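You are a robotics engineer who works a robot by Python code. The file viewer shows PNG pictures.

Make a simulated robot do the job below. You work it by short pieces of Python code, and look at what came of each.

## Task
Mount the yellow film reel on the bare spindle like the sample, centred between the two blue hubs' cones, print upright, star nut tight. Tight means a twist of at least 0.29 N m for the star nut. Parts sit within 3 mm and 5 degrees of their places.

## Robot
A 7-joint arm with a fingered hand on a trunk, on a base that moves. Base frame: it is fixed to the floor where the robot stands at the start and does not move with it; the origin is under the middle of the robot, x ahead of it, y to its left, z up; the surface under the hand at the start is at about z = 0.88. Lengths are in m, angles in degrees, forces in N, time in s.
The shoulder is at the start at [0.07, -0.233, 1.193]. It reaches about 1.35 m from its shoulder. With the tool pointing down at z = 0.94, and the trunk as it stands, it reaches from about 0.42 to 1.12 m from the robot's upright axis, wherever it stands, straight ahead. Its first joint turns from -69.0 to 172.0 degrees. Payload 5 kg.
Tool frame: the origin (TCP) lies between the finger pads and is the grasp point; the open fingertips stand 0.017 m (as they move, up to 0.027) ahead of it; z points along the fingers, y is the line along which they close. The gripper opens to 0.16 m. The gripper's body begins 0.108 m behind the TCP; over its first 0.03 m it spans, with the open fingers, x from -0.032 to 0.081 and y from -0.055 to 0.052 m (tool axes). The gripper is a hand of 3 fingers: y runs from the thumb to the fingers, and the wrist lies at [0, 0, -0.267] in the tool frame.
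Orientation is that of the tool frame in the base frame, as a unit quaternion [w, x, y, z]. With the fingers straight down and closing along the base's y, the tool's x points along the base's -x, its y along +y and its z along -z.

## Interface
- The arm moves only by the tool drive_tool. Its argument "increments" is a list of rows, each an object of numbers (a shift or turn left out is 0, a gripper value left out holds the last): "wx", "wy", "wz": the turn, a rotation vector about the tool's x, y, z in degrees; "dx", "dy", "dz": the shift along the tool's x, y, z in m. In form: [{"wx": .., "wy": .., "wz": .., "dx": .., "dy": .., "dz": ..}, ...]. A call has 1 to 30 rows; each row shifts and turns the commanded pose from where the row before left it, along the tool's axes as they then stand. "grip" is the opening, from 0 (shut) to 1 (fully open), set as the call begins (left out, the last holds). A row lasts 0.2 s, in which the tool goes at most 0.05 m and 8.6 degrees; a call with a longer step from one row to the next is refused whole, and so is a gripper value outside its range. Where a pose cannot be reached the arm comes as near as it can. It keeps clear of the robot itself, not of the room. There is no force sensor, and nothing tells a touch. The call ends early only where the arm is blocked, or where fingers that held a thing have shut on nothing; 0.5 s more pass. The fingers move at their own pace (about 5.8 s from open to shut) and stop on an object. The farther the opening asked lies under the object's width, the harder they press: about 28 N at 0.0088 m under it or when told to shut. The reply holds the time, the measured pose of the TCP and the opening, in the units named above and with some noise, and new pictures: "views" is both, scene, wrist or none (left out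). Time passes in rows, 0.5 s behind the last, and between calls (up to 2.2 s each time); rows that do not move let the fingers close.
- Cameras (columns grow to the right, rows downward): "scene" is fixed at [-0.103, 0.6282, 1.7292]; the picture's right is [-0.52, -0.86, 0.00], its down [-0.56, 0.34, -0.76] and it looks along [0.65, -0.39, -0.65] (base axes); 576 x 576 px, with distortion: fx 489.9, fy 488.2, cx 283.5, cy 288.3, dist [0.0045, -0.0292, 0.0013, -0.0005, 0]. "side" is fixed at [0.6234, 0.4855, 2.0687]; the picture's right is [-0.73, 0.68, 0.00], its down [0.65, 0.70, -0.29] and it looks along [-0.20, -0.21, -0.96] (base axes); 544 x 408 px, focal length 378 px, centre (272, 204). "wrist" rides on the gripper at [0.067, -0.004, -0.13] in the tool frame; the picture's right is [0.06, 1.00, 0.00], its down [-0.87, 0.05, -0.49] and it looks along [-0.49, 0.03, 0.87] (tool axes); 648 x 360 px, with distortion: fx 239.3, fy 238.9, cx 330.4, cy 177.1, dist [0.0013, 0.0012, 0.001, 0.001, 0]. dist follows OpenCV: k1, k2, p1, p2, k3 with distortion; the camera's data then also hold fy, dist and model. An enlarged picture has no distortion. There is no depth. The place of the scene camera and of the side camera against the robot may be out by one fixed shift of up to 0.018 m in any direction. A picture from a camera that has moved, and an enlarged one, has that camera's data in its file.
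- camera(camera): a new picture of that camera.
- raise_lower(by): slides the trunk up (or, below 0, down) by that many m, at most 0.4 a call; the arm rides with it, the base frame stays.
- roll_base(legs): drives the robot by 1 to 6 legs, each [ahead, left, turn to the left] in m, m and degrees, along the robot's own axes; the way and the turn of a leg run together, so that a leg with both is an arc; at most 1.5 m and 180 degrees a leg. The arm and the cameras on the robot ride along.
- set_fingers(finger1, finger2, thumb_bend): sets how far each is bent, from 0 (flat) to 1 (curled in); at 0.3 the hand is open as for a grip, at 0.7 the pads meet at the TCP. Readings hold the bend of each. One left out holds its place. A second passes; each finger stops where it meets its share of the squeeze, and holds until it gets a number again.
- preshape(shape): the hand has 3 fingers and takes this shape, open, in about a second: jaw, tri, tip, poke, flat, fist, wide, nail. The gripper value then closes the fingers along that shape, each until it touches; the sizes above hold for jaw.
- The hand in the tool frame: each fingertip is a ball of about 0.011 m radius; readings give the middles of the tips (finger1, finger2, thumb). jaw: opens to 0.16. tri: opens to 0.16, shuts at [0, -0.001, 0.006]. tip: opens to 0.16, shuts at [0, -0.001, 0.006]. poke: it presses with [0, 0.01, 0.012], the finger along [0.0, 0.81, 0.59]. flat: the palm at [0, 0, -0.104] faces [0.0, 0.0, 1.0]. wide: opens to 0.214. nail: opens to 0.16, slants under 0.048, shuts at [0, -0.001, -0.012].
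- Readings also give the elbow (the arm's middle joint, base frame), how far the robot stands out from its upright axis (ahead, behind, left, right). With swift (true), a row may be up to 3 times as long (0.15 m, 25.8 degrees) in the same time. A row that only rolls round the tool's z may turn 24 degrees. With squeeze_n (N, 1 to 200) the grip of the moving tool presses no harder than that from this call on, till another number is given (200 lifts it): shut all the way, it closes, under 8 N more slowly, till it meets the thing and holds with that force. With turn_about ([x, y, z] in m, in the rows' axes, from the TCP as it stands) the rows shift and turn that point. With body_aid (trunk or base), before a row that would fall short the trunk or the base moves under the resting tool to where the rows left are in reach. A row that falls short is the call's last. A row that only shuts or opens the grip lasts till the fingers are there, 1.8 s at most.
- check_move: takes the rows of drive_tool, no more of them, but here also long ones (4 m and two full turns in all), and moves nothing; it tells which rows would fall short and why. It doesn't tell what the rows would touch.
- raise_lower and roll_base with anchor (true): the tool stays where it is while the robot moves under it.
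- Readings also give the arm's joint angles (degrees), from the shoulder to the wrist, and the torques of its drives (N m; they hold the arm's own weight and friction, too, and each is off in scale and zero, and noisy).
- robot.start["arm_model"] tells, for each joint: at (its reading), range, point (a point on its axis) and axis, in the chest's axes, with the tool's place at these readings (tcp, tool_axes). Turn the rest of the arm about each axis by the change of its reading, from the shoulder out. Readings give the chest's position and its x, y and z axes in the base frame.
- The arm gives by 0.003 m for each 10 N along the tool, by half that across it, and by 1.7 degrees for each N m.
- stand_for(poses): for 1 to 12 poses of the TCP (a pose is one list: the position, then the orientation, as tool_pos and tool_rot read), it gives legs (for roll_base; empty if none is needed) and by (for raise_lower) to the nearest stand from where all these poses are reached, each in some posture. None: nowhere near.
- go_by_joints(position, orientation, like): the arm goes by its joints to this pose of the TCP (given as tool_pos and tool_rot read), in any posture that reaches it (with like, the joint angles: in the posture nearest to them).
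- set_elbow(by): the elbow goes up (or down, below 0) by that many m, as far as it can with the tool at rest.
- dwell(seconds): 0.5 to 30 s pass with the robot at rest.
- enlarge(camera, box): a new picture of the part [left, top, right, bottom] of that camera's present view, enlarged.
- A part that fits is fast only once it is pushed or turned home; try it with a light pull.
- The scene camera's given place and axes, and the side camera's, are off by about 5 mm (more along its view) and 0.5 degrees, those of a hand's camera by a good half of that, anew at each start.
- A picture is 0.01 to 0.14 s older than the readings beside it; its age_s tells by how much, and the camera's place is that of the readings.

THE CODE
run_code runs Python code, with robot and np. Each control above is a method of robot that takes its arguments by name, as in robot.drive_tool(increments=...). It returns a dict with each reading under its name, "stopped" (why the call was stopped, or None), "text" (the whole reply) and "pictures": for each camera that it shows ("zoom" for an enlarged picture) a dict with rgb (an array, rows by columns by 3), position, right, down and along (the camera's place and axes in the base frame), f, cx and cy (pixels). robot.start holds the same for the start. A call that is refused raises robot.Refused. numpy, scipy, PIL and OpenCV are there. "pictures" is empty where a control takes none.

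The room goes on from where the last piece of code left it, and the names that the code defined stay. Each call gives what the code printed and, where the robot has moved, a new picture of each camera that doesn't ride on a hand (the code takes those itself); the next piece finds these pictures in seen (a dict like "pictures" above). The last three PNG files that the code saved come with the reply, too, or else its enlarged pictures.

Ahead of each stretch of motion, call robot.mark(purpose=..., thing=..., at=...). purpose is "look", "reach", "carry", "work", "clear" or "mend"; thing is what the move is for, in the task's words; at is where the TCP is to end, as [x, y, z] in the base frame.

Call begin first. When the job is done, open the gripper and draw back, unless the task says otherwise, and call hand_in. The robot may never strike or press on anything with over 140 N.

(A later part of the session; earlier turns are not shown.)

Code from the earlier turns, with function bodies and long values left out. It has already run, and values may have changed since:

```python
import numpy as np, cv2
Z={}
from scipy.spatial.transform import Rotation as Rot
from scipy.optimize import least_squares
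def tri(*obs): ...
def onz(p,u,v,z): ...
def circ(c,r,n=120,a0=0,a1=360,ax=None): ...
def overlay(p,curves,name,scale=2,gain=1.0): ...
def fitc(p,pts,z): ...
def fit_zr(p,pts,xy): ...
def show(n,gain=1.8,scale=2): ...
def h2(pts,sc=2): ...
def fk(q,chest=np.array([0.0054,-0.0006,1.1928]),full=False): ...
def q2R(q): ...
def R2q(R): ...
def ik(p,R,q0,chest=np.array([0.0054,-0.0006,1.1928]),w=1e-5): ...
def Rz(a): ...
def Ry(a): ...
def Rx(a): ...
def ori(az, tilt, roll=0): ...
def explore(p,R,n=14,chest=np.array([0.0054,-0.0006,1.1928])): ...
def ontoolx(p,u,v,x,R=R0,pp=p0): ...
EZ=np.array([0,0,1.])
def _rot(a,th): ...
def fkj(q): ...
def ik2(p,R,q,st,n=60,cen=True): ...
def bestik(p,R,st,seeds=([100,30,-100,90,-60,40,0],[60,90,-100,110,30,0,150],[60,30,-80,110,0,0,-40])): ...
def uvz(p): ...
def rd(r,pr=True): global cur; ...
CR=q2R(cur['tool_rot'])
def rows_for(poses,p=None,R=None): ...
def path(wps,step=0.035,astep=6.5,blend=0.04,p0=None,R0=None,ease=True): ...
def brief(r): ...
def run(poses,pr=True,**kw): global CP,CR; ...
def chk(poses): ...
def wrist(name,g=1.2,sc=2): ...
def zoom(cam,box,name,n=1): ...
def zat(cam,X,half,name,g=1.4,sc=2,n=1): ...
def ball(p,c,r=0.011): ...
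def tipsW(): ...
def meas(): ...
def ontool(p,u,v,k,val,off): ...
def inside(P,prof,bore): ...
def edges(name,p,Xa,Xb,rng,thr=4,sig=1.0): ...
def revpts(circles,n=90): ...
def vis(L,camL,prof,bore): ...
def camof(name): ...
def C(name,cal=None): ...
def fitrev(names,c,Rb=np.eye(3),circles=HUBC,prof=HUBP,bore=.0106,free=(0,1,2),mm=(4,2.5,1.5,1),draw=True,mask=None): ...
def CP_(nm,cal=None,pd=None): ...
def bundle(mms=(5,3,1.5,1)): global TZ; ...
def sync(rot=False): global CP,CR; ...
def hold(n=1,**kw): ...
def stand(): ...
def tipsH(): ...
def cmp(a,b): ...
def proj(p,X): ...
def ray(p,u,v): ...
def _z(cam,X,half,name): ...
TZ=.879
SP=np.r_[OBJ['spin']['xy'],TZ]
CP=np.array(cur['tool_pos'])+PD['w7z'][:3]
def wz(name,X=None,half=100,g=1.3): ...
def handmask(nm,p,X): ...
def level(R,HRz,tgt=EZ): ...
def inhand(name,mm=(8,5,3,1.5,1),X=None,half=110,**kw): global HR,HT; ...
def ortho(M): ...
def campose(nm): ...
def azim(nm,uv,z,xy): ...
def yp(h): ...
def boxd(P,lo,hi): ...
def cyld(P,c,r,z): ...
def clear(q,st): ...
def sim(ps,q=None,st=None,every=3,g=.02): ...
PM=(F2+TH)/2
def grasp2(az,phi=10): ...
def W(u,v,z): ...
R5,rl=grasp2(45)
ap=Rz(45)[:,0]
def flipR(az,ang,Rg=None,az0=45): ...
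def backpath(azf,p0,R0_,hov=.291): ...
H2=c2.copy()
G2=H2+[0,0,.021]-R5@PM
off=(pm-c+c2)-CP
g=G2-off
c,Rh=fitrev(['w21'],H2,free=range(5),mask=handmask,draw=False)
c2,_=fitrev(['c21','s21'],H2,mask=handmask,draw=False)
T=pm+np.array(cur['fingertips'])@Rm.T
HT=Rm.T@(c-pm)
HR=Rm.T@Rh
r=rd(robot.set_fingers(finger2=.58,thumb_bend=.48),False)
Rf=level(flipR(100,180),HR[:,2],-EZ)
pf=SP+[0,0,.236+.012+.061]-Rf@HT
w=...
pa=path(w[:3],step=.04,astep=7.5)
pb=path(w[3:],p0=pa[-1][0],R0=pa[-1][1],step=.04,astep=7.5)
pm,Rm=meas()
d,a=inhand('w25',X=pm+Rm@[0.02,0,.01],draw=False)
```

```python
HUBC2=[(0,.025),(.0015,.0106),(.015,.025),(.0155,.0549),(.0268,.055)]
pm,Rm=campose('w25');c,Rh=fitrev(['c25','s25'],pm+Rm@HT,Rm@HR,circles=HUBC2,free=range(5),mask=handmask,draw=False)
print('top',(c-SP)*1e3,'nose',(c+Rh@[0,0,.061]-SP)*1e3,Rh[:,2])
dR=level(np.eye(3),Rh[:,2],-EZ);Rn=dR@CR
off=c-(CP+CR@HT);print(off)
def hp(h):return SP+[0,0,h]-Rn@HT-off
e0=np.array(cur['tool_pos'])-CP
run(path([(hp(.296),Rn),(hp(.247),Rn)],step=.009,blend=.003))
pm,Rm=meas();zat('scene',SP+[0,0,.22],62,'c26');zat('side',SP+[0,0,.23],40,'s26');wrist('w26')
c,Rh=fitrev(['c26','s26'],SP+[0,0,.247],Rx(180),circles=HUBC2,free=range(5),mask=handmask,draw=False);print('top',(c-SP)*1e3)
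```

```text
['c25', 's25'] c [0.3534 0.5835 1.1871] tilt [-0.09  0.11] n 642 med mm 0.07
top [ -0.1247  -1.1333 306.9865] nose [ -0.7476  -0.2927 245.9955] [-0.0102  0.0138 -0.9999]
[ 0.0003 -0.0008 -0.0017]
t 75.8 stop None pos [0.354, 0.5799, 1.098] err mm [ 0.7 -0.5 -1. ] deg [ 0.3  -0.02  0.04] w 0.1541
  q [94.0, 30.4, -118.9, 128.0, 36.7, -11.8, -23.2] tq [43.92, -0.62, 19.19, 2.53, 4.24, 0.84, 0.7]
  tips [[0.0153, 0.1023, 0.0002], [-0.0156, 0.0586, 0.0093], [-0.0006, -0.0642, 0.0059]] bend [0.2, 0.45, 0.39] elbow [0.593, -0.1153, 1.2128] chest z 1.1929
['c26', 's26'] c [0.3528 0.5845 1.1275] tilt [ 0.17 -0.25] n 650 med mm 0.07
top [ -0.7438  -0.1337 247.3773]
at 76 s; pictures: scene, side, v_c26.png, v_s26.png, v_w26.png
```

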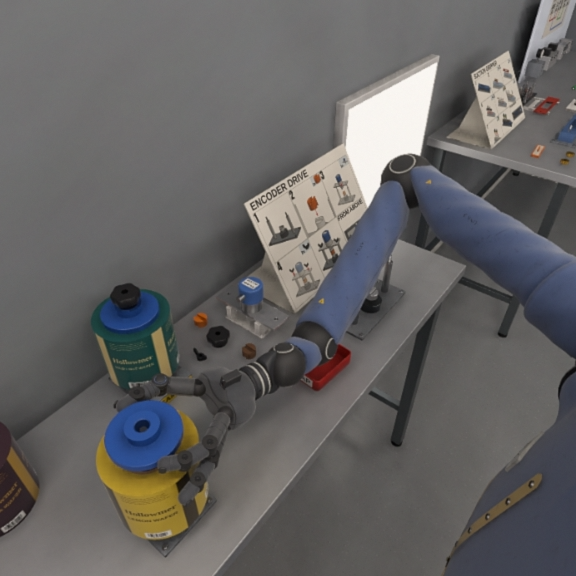

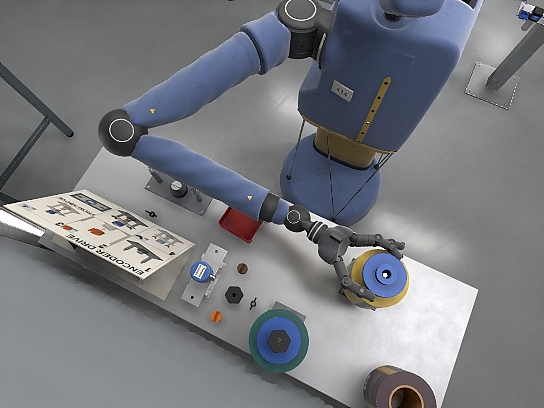

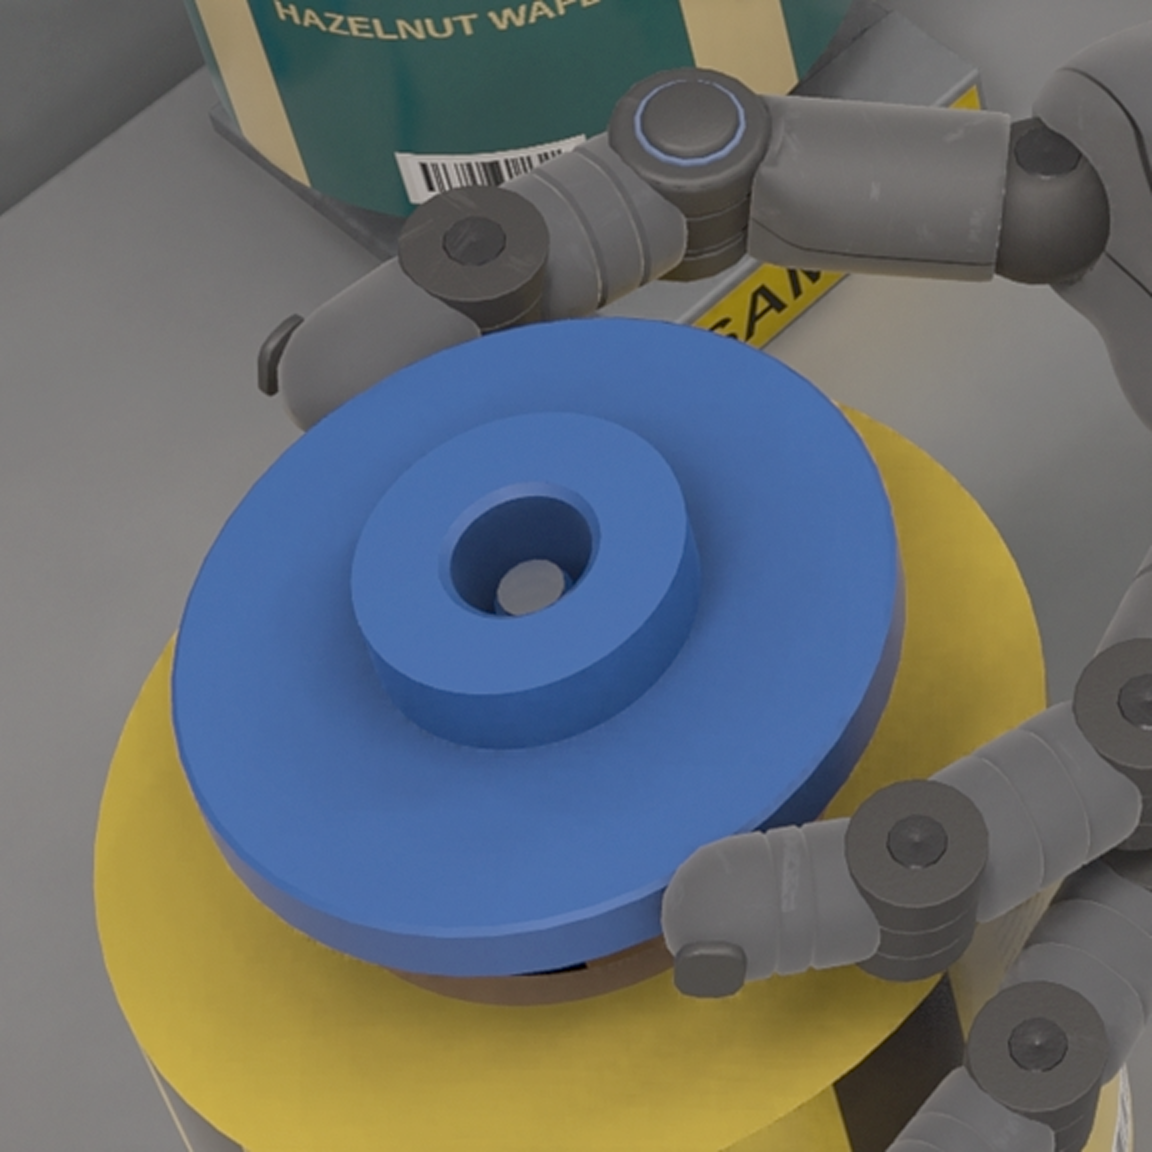

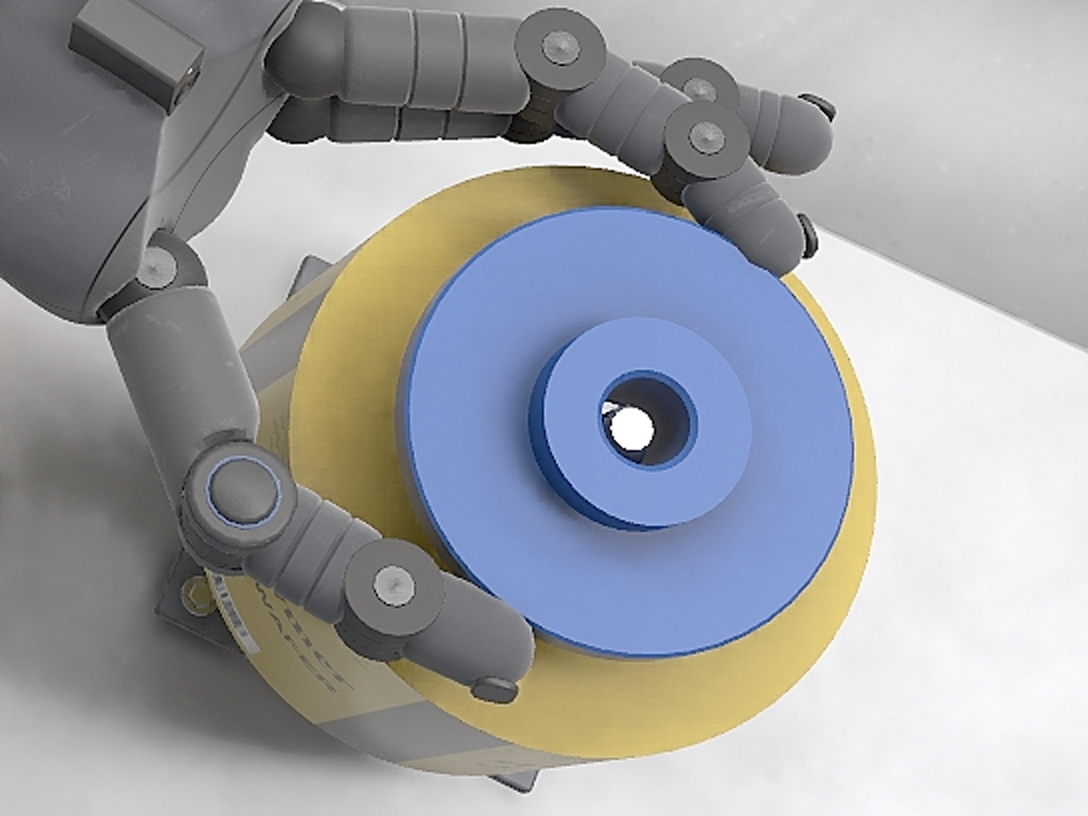

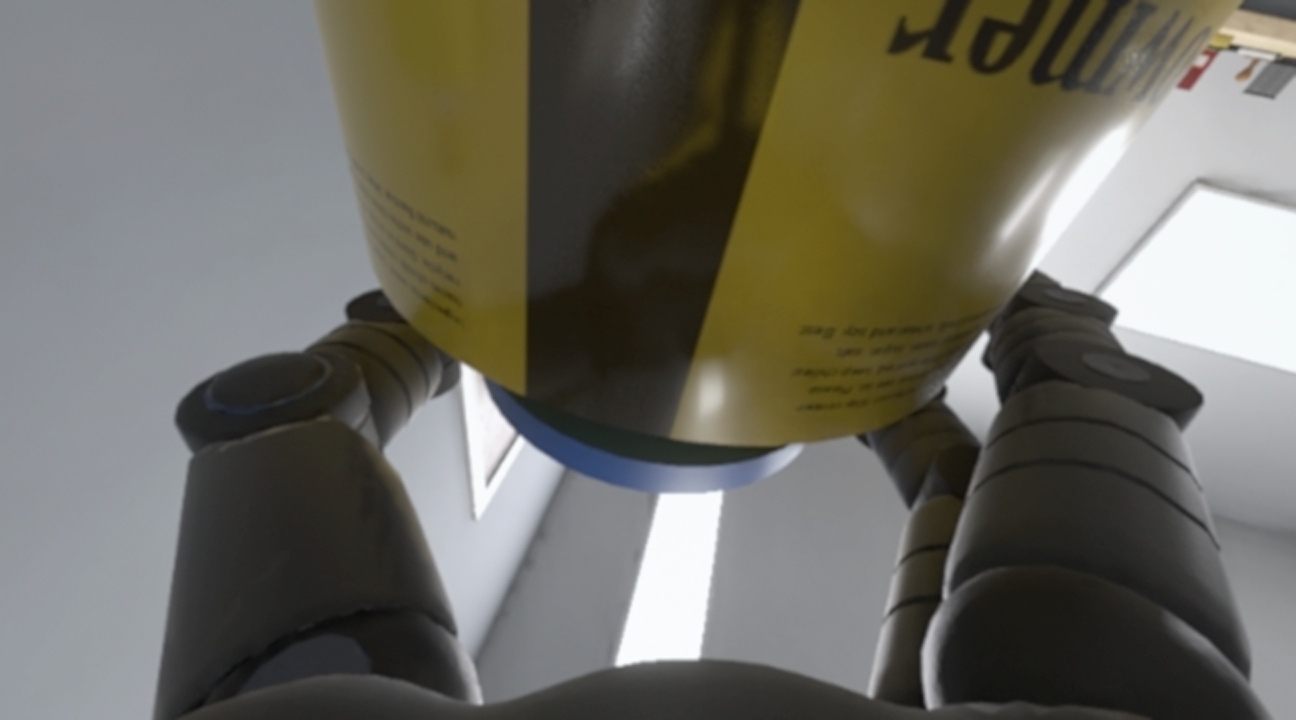

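```python
T=np.array([[-.015,.0586,.0092],[-.0004,-.065,.006]]);mid=CP+CR@T.mean(0);ax=CR@(T[0]-T[1]);ax/=np.linalg.norm(ax)
ps=[]
for k in [.06,.18,.35,.53,.7,.84,.94,1]:
    Rk=Rot.from_rotvec(ax*np.radians(20*k)).as_matrix()@CR;ps.append((mid+[.0003*k,0,-.0252*k]-Rk@T.mean(0),Rk))
print(ax,CR[:,2],ps[-1][1][:,2]);assert ps[-1][1][2,2]<0
chk(ps);run(ps)
zat('scene',SP+[0,0,.2],62,'c27');zat('side',SP+[0,0,.2],40,'s27')
c,Rh=fitrev(['c27','s27'],SP+[0,0,.223],Rx(180),circles=HUBC2,free=range(5),mask=handmask,draw=False);print('top',(c-SP)*1e3)
assert c[2]-TZ<.227
robot.mark(purpose="clear",thing="upper blue hub",at=(CP-Rz(100)[:,0]*.1+[0,0,.07]).tolist())
r=rd(robot.set_fingers(finger2=.35,thumb_bend=.35),False);brief(r)
zat('scene',SP+[0,0,.2],62,'c28');zat('side',SP+[0,0,.2],40,'s28')
c,Rh=fitrev(['c28','s28'],SP+[0,0,.217],Rx(180),circles=HUBC2,free=range(5),mask=handmask,draw=False);print('top',(c-SP)*1e3)
```

```text
[-0.9888 -0.149  -0.0018] [-0.1726  0.971   0.1653] [-0.1716  0.9683 -0.1818]
8 rows: every row is in reach
fingertips at the last pose, as now bent (base frame): [[0.256, 0.556, 1.049], [0.293, 0.577, 1.081], [0.417, 0.596, 1.081]]
t 77.7 stop None pos [0.3544, 0.5779, 1.0744] err mm [ 0.4  0.2 -2.1] deg [-0.01 -0.04 -0.14] w 0.1535
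  q [108.7, 29.8, -121.3, 130.2, 16.1, -16.6, -4.8] tq [39.62, -1.21, 17.08, -0.93, 4.44, 0.33, 0.36]
  tips [[0.0153, 0.1023, 0.0002], [-0.0156, 0.0586, 0.0093], [-0.0006, -0.0642, 0.0059]] bend [0.2, 0.45, 0.39] elbow [0.5746, -0.1188, 1.3364] chest z 1.1934
['c27', 's27'] c [0.3538 0.5856 1.1017] tilt [-1.73  0.07] n 566 med mm 0.11
top [  0.2829   0.9418 221.6105]
t 78.7 stop None pos [0.3545, 0.5774, 1.0745] err mm [ 0.5 -0.3 -2. ] deg [-0.29 -0.13 -0.21] w 0.1695
  q [108.8, 29.8, -121.3, 130.2, 15.9, -16.5, -4.6] tq [41.99, -2.26, 17.14, -2.67, 3.05, 0.02, 0.64]
  tips [[0.0153, 0.1023, 0.0002], [-0.0156, 0.081, 0.0067], [-0.0007, -0.0817, 0.0054]] bend [0.2, 0.35, 0.34] elbow [0.5728, -0.1181, 1.3397] chest z 1.1934
['c28', 's28'] c [0.3534 0.5848 1.0961] tilt [0.   0.16] n 606 med mm 0.1
top [ -0.1563   0.1111 215.9608]
at 79 s; pictures: scene, side, v_s27.png, v_c28.png, v_s28.png
```

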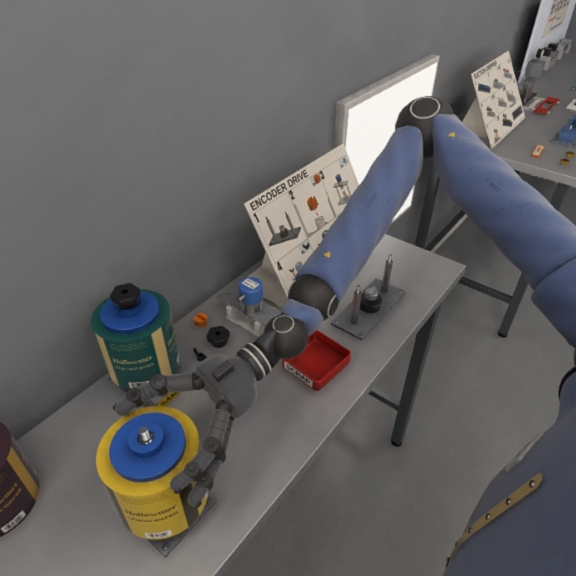

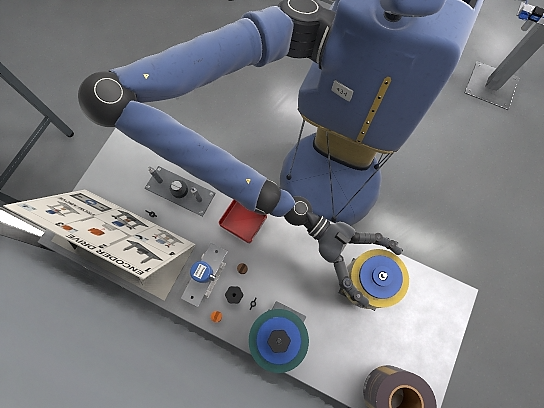

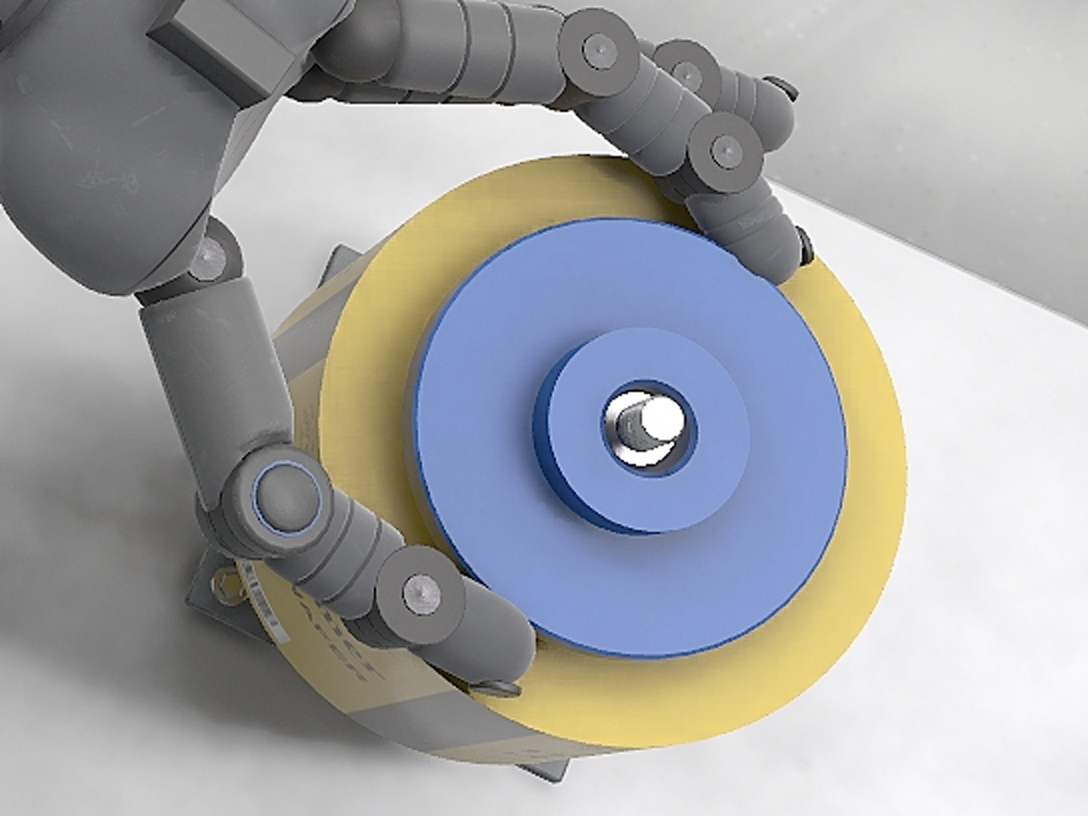

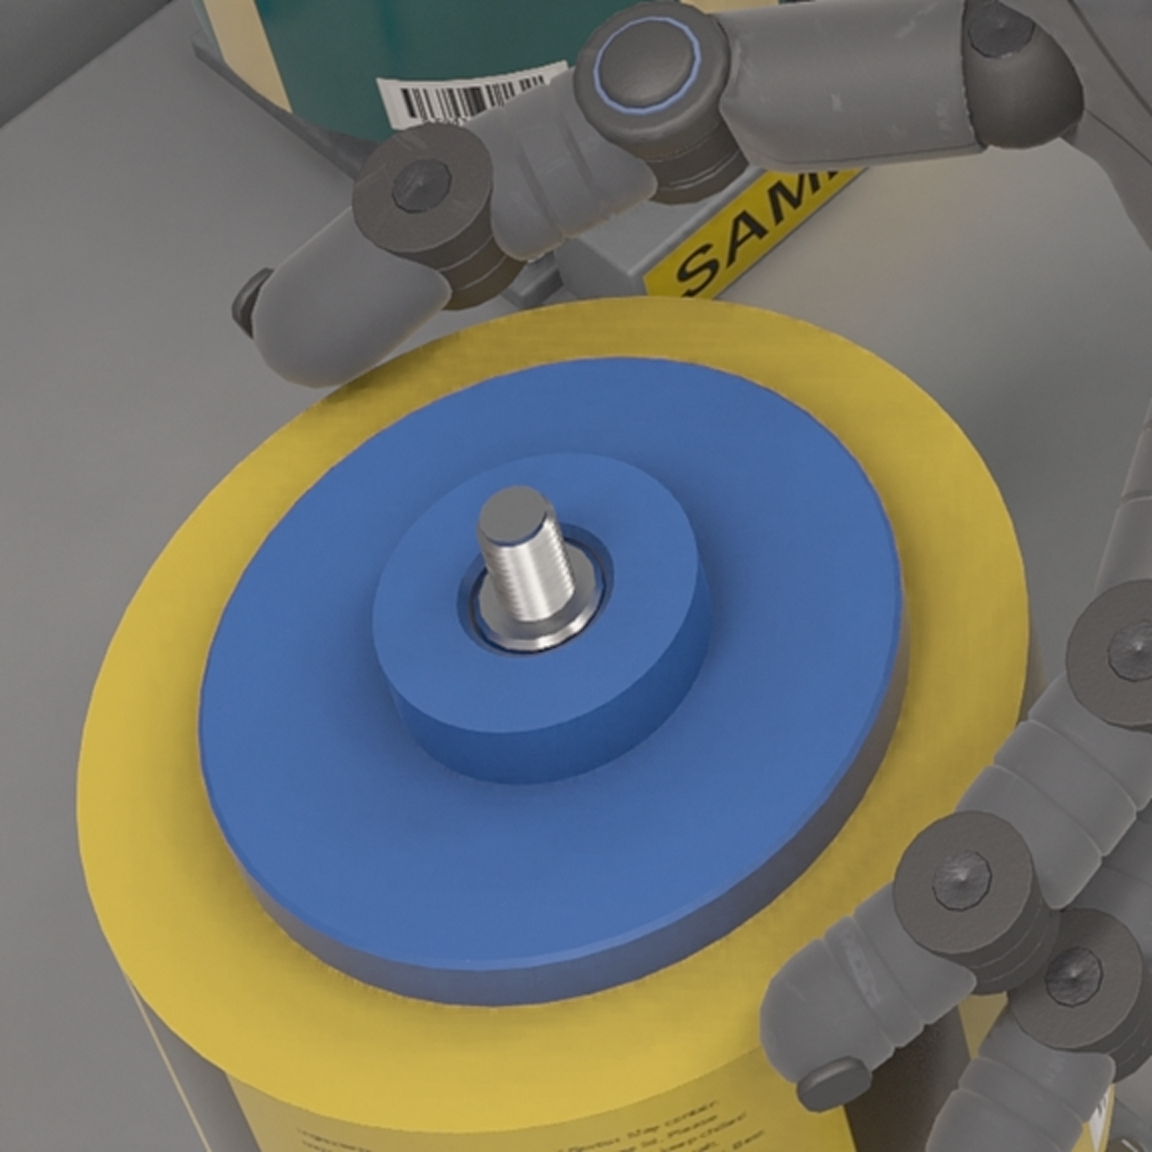

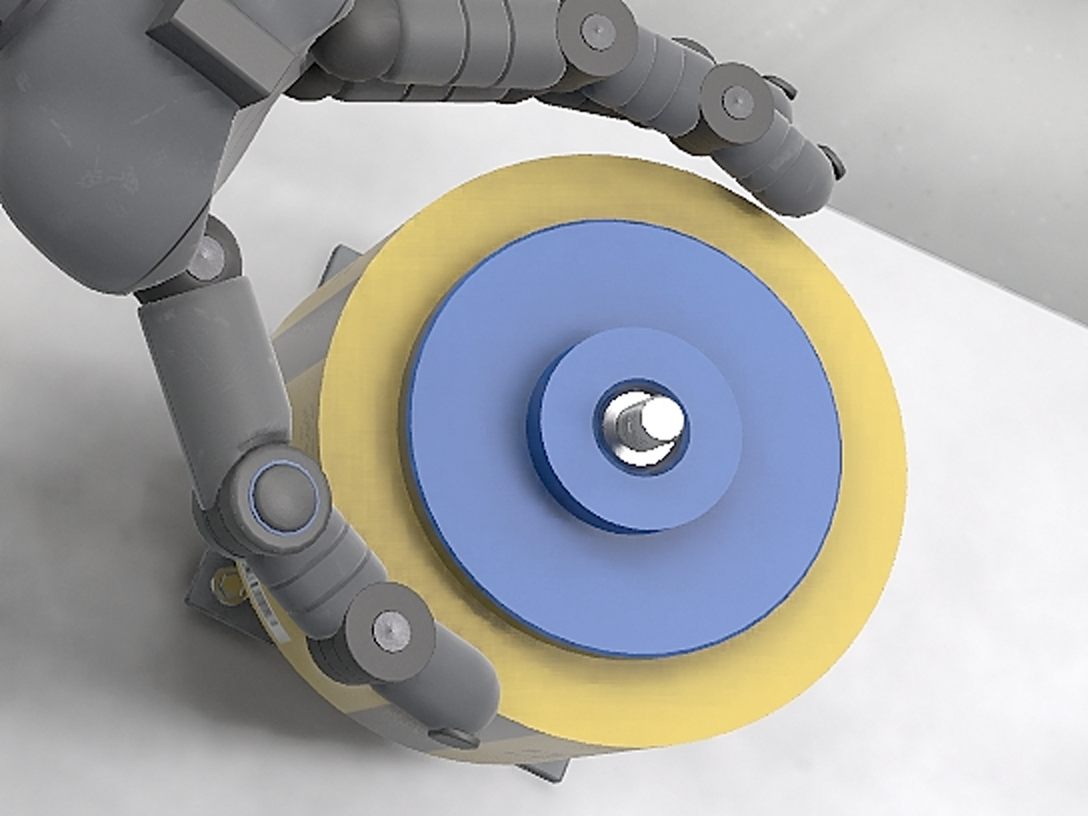

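```python
N0=tri((C('a3'),272.6,238.7),(C('z5'),46,37))[0];print(N0)
zat('side',N0,34,'s29',g=1.6);zat('scene',N0,48,'c29',g=1.8)
def nutout(c,th0,z,r0=.0275,a=.002,n=120,R=np.eye(3),d=0):
    t=np.linspace(0,2*np.pi,n,endpoint=False)+d;r=r0+a*np.cos(6*(t-np.radians(th0)));return c+np.c_[r*np.cos(t),r*np.sin(t),0*t+z]@R.T
def nutsil(nm,X,zz):
    p=C(nm);im=Z[nm]['rgb'].astype(float);m=((im.max(2)<95)).astype(np.uint8)
    u,v=proj(p,X)[0];cs,_=cv2.findContours(m,cv2.RETR_EXTERNAL,cv2.CHAIN_APPROX_NONE);cn=[k for k in cs if cv2.pointPolygonTest(k,(float(u),float(v)),False)>0][0][:,0]
    P=np.array([onz(p,a,b,zz)[:2] for a,b in cn.astype(float)]);c0=P.mean(0)
    def f(x):
        d=P-x[:2];t=np.arctan2(d[:,1],d[:,0]);return np.linalg.norm(d,axis=1)-x[2]-x[3]*np.cos(6*t)-x[4]*np.sin(6*t)
    r=least_squares(f,[*c0,.028,0,0]);x=r.x;print(x[:3],np.hypot(*x[3:]),np.degrees(np.arctan2(x[4],x[3]))/6,abs(r.fun).max());return x[:2],np.degrees(np.arctan2(x[4],x[3]))/6
nxy,nth=nutsil('s29',N0,TZ+.021)
```

```text
[0.6667 0.3406 0.9102]
[0.6696 0.3406 0.028 ] 0.0006532528376473999 10.883677707353726 0.0032117899238231456
at 79 s; pictures: v_s29.png, v_c29.png
```

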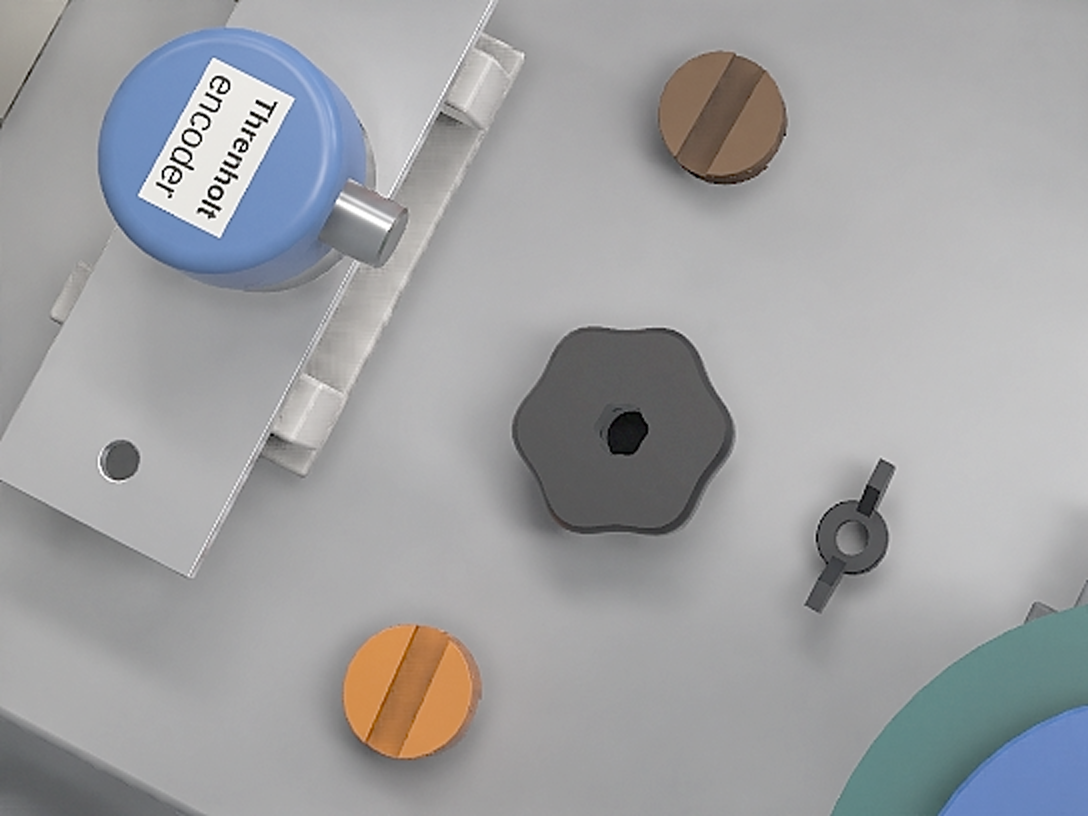

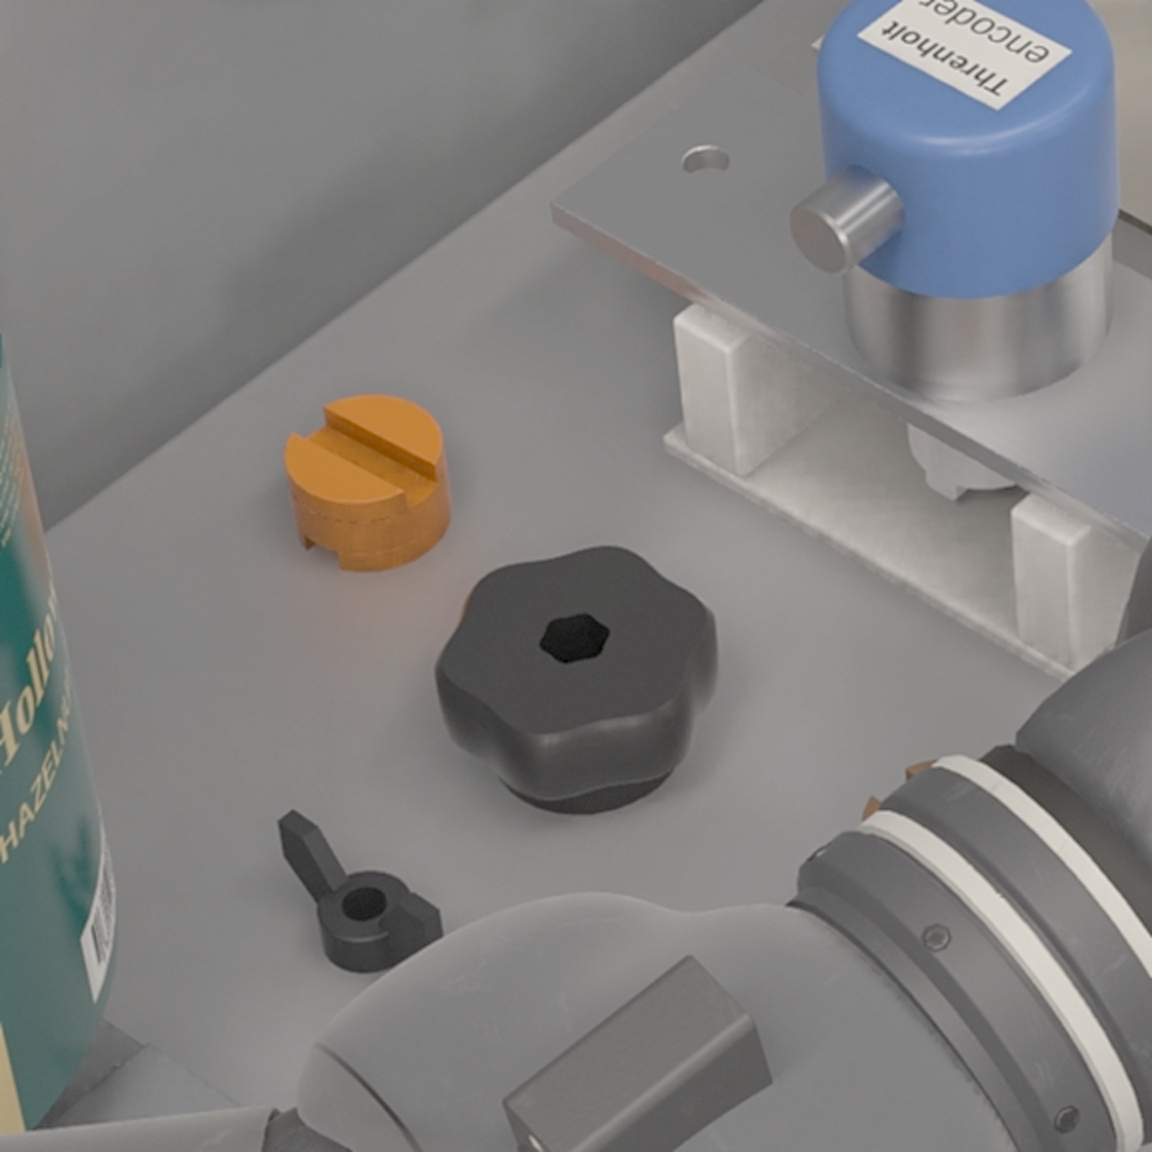

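```python
def fitnut(names,c,th0,zs,free=(0,1,3),r0=.0279,a=.0018,mm=(3,2,1.2),mask=None,draw=True):
    x=np.r_[c,np.radians(th0)/30,r0,a];free=list(free)
    M=lambda x,z,d=0:nutout(x[:3],np.degrees(x[3]*30),z,x[4],x[5],d=d)
    for m in mm:
        obs=[]
        for nm in names:
            p=C(nm);sc=p['f']/((x[:3]-p['position'])@p['along'])/1000
            for z,far in zs:
                X=M(x,z);e,n,ok=edges(nm,p,X,M(x,z,.01),max(2,m*sc));rad=(X-x[:3])[:,:2];vw=(X-p['position'])[:,:2];cs=(rad*vw).sum(1)/np.linalg.norm(rad,axis=1)/np.linalg.norm(vw,axis=1)
                ok&=(cs>.15) if far else (cs<-.15)
                if mask:ok&=mask(nm,p,X)
                obs.append((p,z,ok,e[ok],n[ok],sc,nm))
        def f(y):
            xx=x.copy();xx[free]=y;return np.concatenate([((proj(p,M(xx,z)[ok])-e)*n).sum(1)/sc for p,z,ok,e,n,sc,nm in obs])
        r=least_squares(f,x[free],loss='cauchy',f_scale=m*.25,x_scale=1e-3);x[free]=r.x
    if draw:
        for nm in names:overlay(C(nm),[M(x,o[1])[o[2]] for o in obs if o[6]==nm and o[2].any()],'o_'+nm,gain=1.6)
    print(names,'nut',x[:3].round(4),'lobe',(np.degrees(x[3]*30)%60).round(1),'r',x[4:].round(4),'n',len(r.fun),'med',np.median(abs(r.fun)).round(2));return x[:3].copy(),np.degrees(x[3]*30)
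ZS=[(.0275,True),(.0125,False)]
N,nth=fitnut(['s29'],np.r_[N0[:2],TZ],17,ZS,free=(0,1,3,4,5),draw=False)
azn=nth+120;R6=ori(azn,0);bk=-Rz(100)[:,0]
p1=path([(CP+bk*.03+[0,0,.035],CR),(CP+bk*.085+[0,0,.075],ori(103,68))],step=.035,blend=.015)
p2=path([(W(.63,.13,1.15),ori(120,28)),(N+[-.004,-.008,.19],R6),(N+[0,0,.072],R6)],p0=p1[-1][0],R0=p1[-1][1],step=.033,astep=7,blend=.04)
sim(p1+p2,every=2);chk(p1+p2);
```

```text
['s29'] nut [0.6668 0.3396 0.8801] lobe 16.0 r [0.0257 0.0015] n 110 med 0.07
0 [ 109.   31. -121.  130.   15.  -16.   -4.] 0.0 0.009 reel hand 0.075 [ 0.49 -0.32  1.34]
2 [ 113.   35. -120.  133.   10.  -12.    2.] 0.0 0.04 reel hand 0.122 [ 0.46 -0.36  1.37]
4 [ 122.   39. -119.  133.    0.   -4.   14.] 0.0 0.072 reel hand 0.176 [ 0.41 -0.39  1.42]
6 [ 124.   40. -118.  132.   -4.    1.   16.] 0.0 0.083 reel hand 0.195 [ 0.4  -0.4   1.43]
8 [ 128.   42. -119.  128.  -12.   14.   14.] 0.0 0.082 sample hand 0.194 [ 0.37 -0.41  1.45]
10 [ 132.   41. -121.  122.  -21.   28.    9.] 0.0 0.054 sample hand 0.194 [ 0.35 -0.41  1.48]
12 [ 136.   38. -124.  115.  -31.   38.   -1.] 0.0 0.045 sample hand 0.199 [ 0.35 -0.39  1.51]
14 [ 139.   32. -128.  109.  -40.   44.  -13.] 0.0 0.045 sample hand 0.164 [ 0.35 -0.34  1.55]
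16 [ 138.   24. -133.  103.  -47.   44.  -27.] 0.0 0.044 sample hand 0.125 [ 0.38 -0.27  1.57]
18 [ 136.   18. -136.   99.  -52.   41.  -37.] 0.0 0.053 sample hand 0.097 [ 0.41 -0.21  1.57]
20 [ 132.   17. -135.   98.  -55.   35.  -39.] 0.0 0.002 enc hand 0.08 [ 0.44 -0.2   1.54]
22 [ 127.   18. -133.   98.  -55.   30.  -39.] 0.0 -0.022 enc hand 0.064 [ 0.46 -0.21  1.5 ]
23 [ 125.   18. -132.   98.  -56.   29.  -39.] 0.0 -0.022 enc hand 0.063 [ 0.47 -0.21  1.49]
24 rows: every row is in reach
fingertips at the last pose, as now bent (base frame): [[0.606, 0.254, 0.951], [0.6, 0.291, 0.945], [0.723, 0.397, 0.946]]
at 79 s; pictures: scene, side
```

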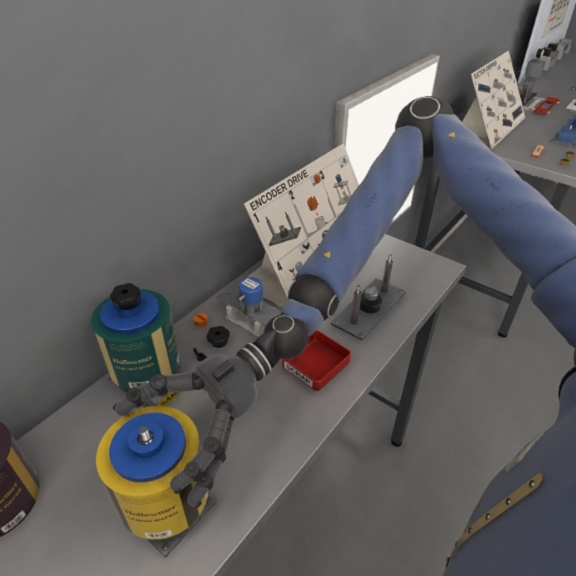

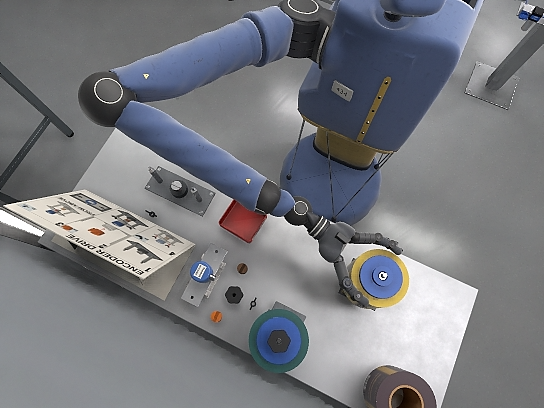

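```python
run(p1)
robot.mark(purpose="reach",thing="star nut",at=(N+[0,0,.026]).tolist())
p2=path([(W(.63,.13,1.15),ori(120,28)),(N+[-.004,-.008,.19],R6),(N+[0,0,.075],R6)],step=.03,astep=6.5,blend=.04)
run(p2,grip=.425)
wz('w30',X=N+[0,0,.03],half=80,g=1.7);zat('scene',N+[0,0,.04],48,'c30',g=1.7)
nk=dict(r0=.0259,a=.0015,mask=handmask)
c,t_=fitnut(['w30'],N,nth,ZS,**nk);pm,Rm=campose('w30');print('in tool',Rm.T@(c-pm));fitnut(['c30'],N,nth,ZS,**nk);
```

```text
t 80.4 stop None pos [0.3693, 0.4919, 1.1498] err mm [ 0.6 -2.1 -1.7] deg [ 0.02 -0.02 -0.19] w 0.1708
  q [126.5, 38.1, -121.9, 133.5, 1.0, -2.2, 17.1] tq [36.79, -6.36, 16.15, -9.67, 3.08, -0.3, 0.51]
  tips [[0.0153, 0.1023, 0.0002], [-0.015, 0.0813, 0.0054], [0.0003, -0.0815, 0.0052]] bend [0.2, 0.35, 0.33] elbow [0.5069, -0.2163, 1.4498] chest z 1.1934
t 85.1 stop None pos [0.6664, 0.3396, 0.9537] err mm [-0.4 -0.  -1.4] deg [-0.04 -0.11  0.05] w 0.0682
  q [123.2, 20.6, -126.7, 97.9, -62.4, 27.0, -41.4] tq [49.78, -1.71, 14.43, -10.33, -0.3, 0.22, 0.56]
  tips [[0.0147, 0.0438, 0.006], [-0.0149, 0.0458, 0.0069], [0.0, -0.0464, 0.0054]] bend [0.53, 0.53, 0.53] elbow [0.5247, -0.048, 1.4692] chest z 1.1922
['w30'] nut [0.6683 0.3424 0.8801] lobe 15.9 r [0.0259 0.0015] n 108 med 0.14
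in tool [-0.0021 -0.0011  0.0745]
['c30'] nut [0.6673 0.3398 0.8801] lobe 14.9 r [0.0259 0.0015] n 92 med 0.27
at 85 s; pictures: scene, side, v_c30.png, o_w30.png, o_c30.png
```

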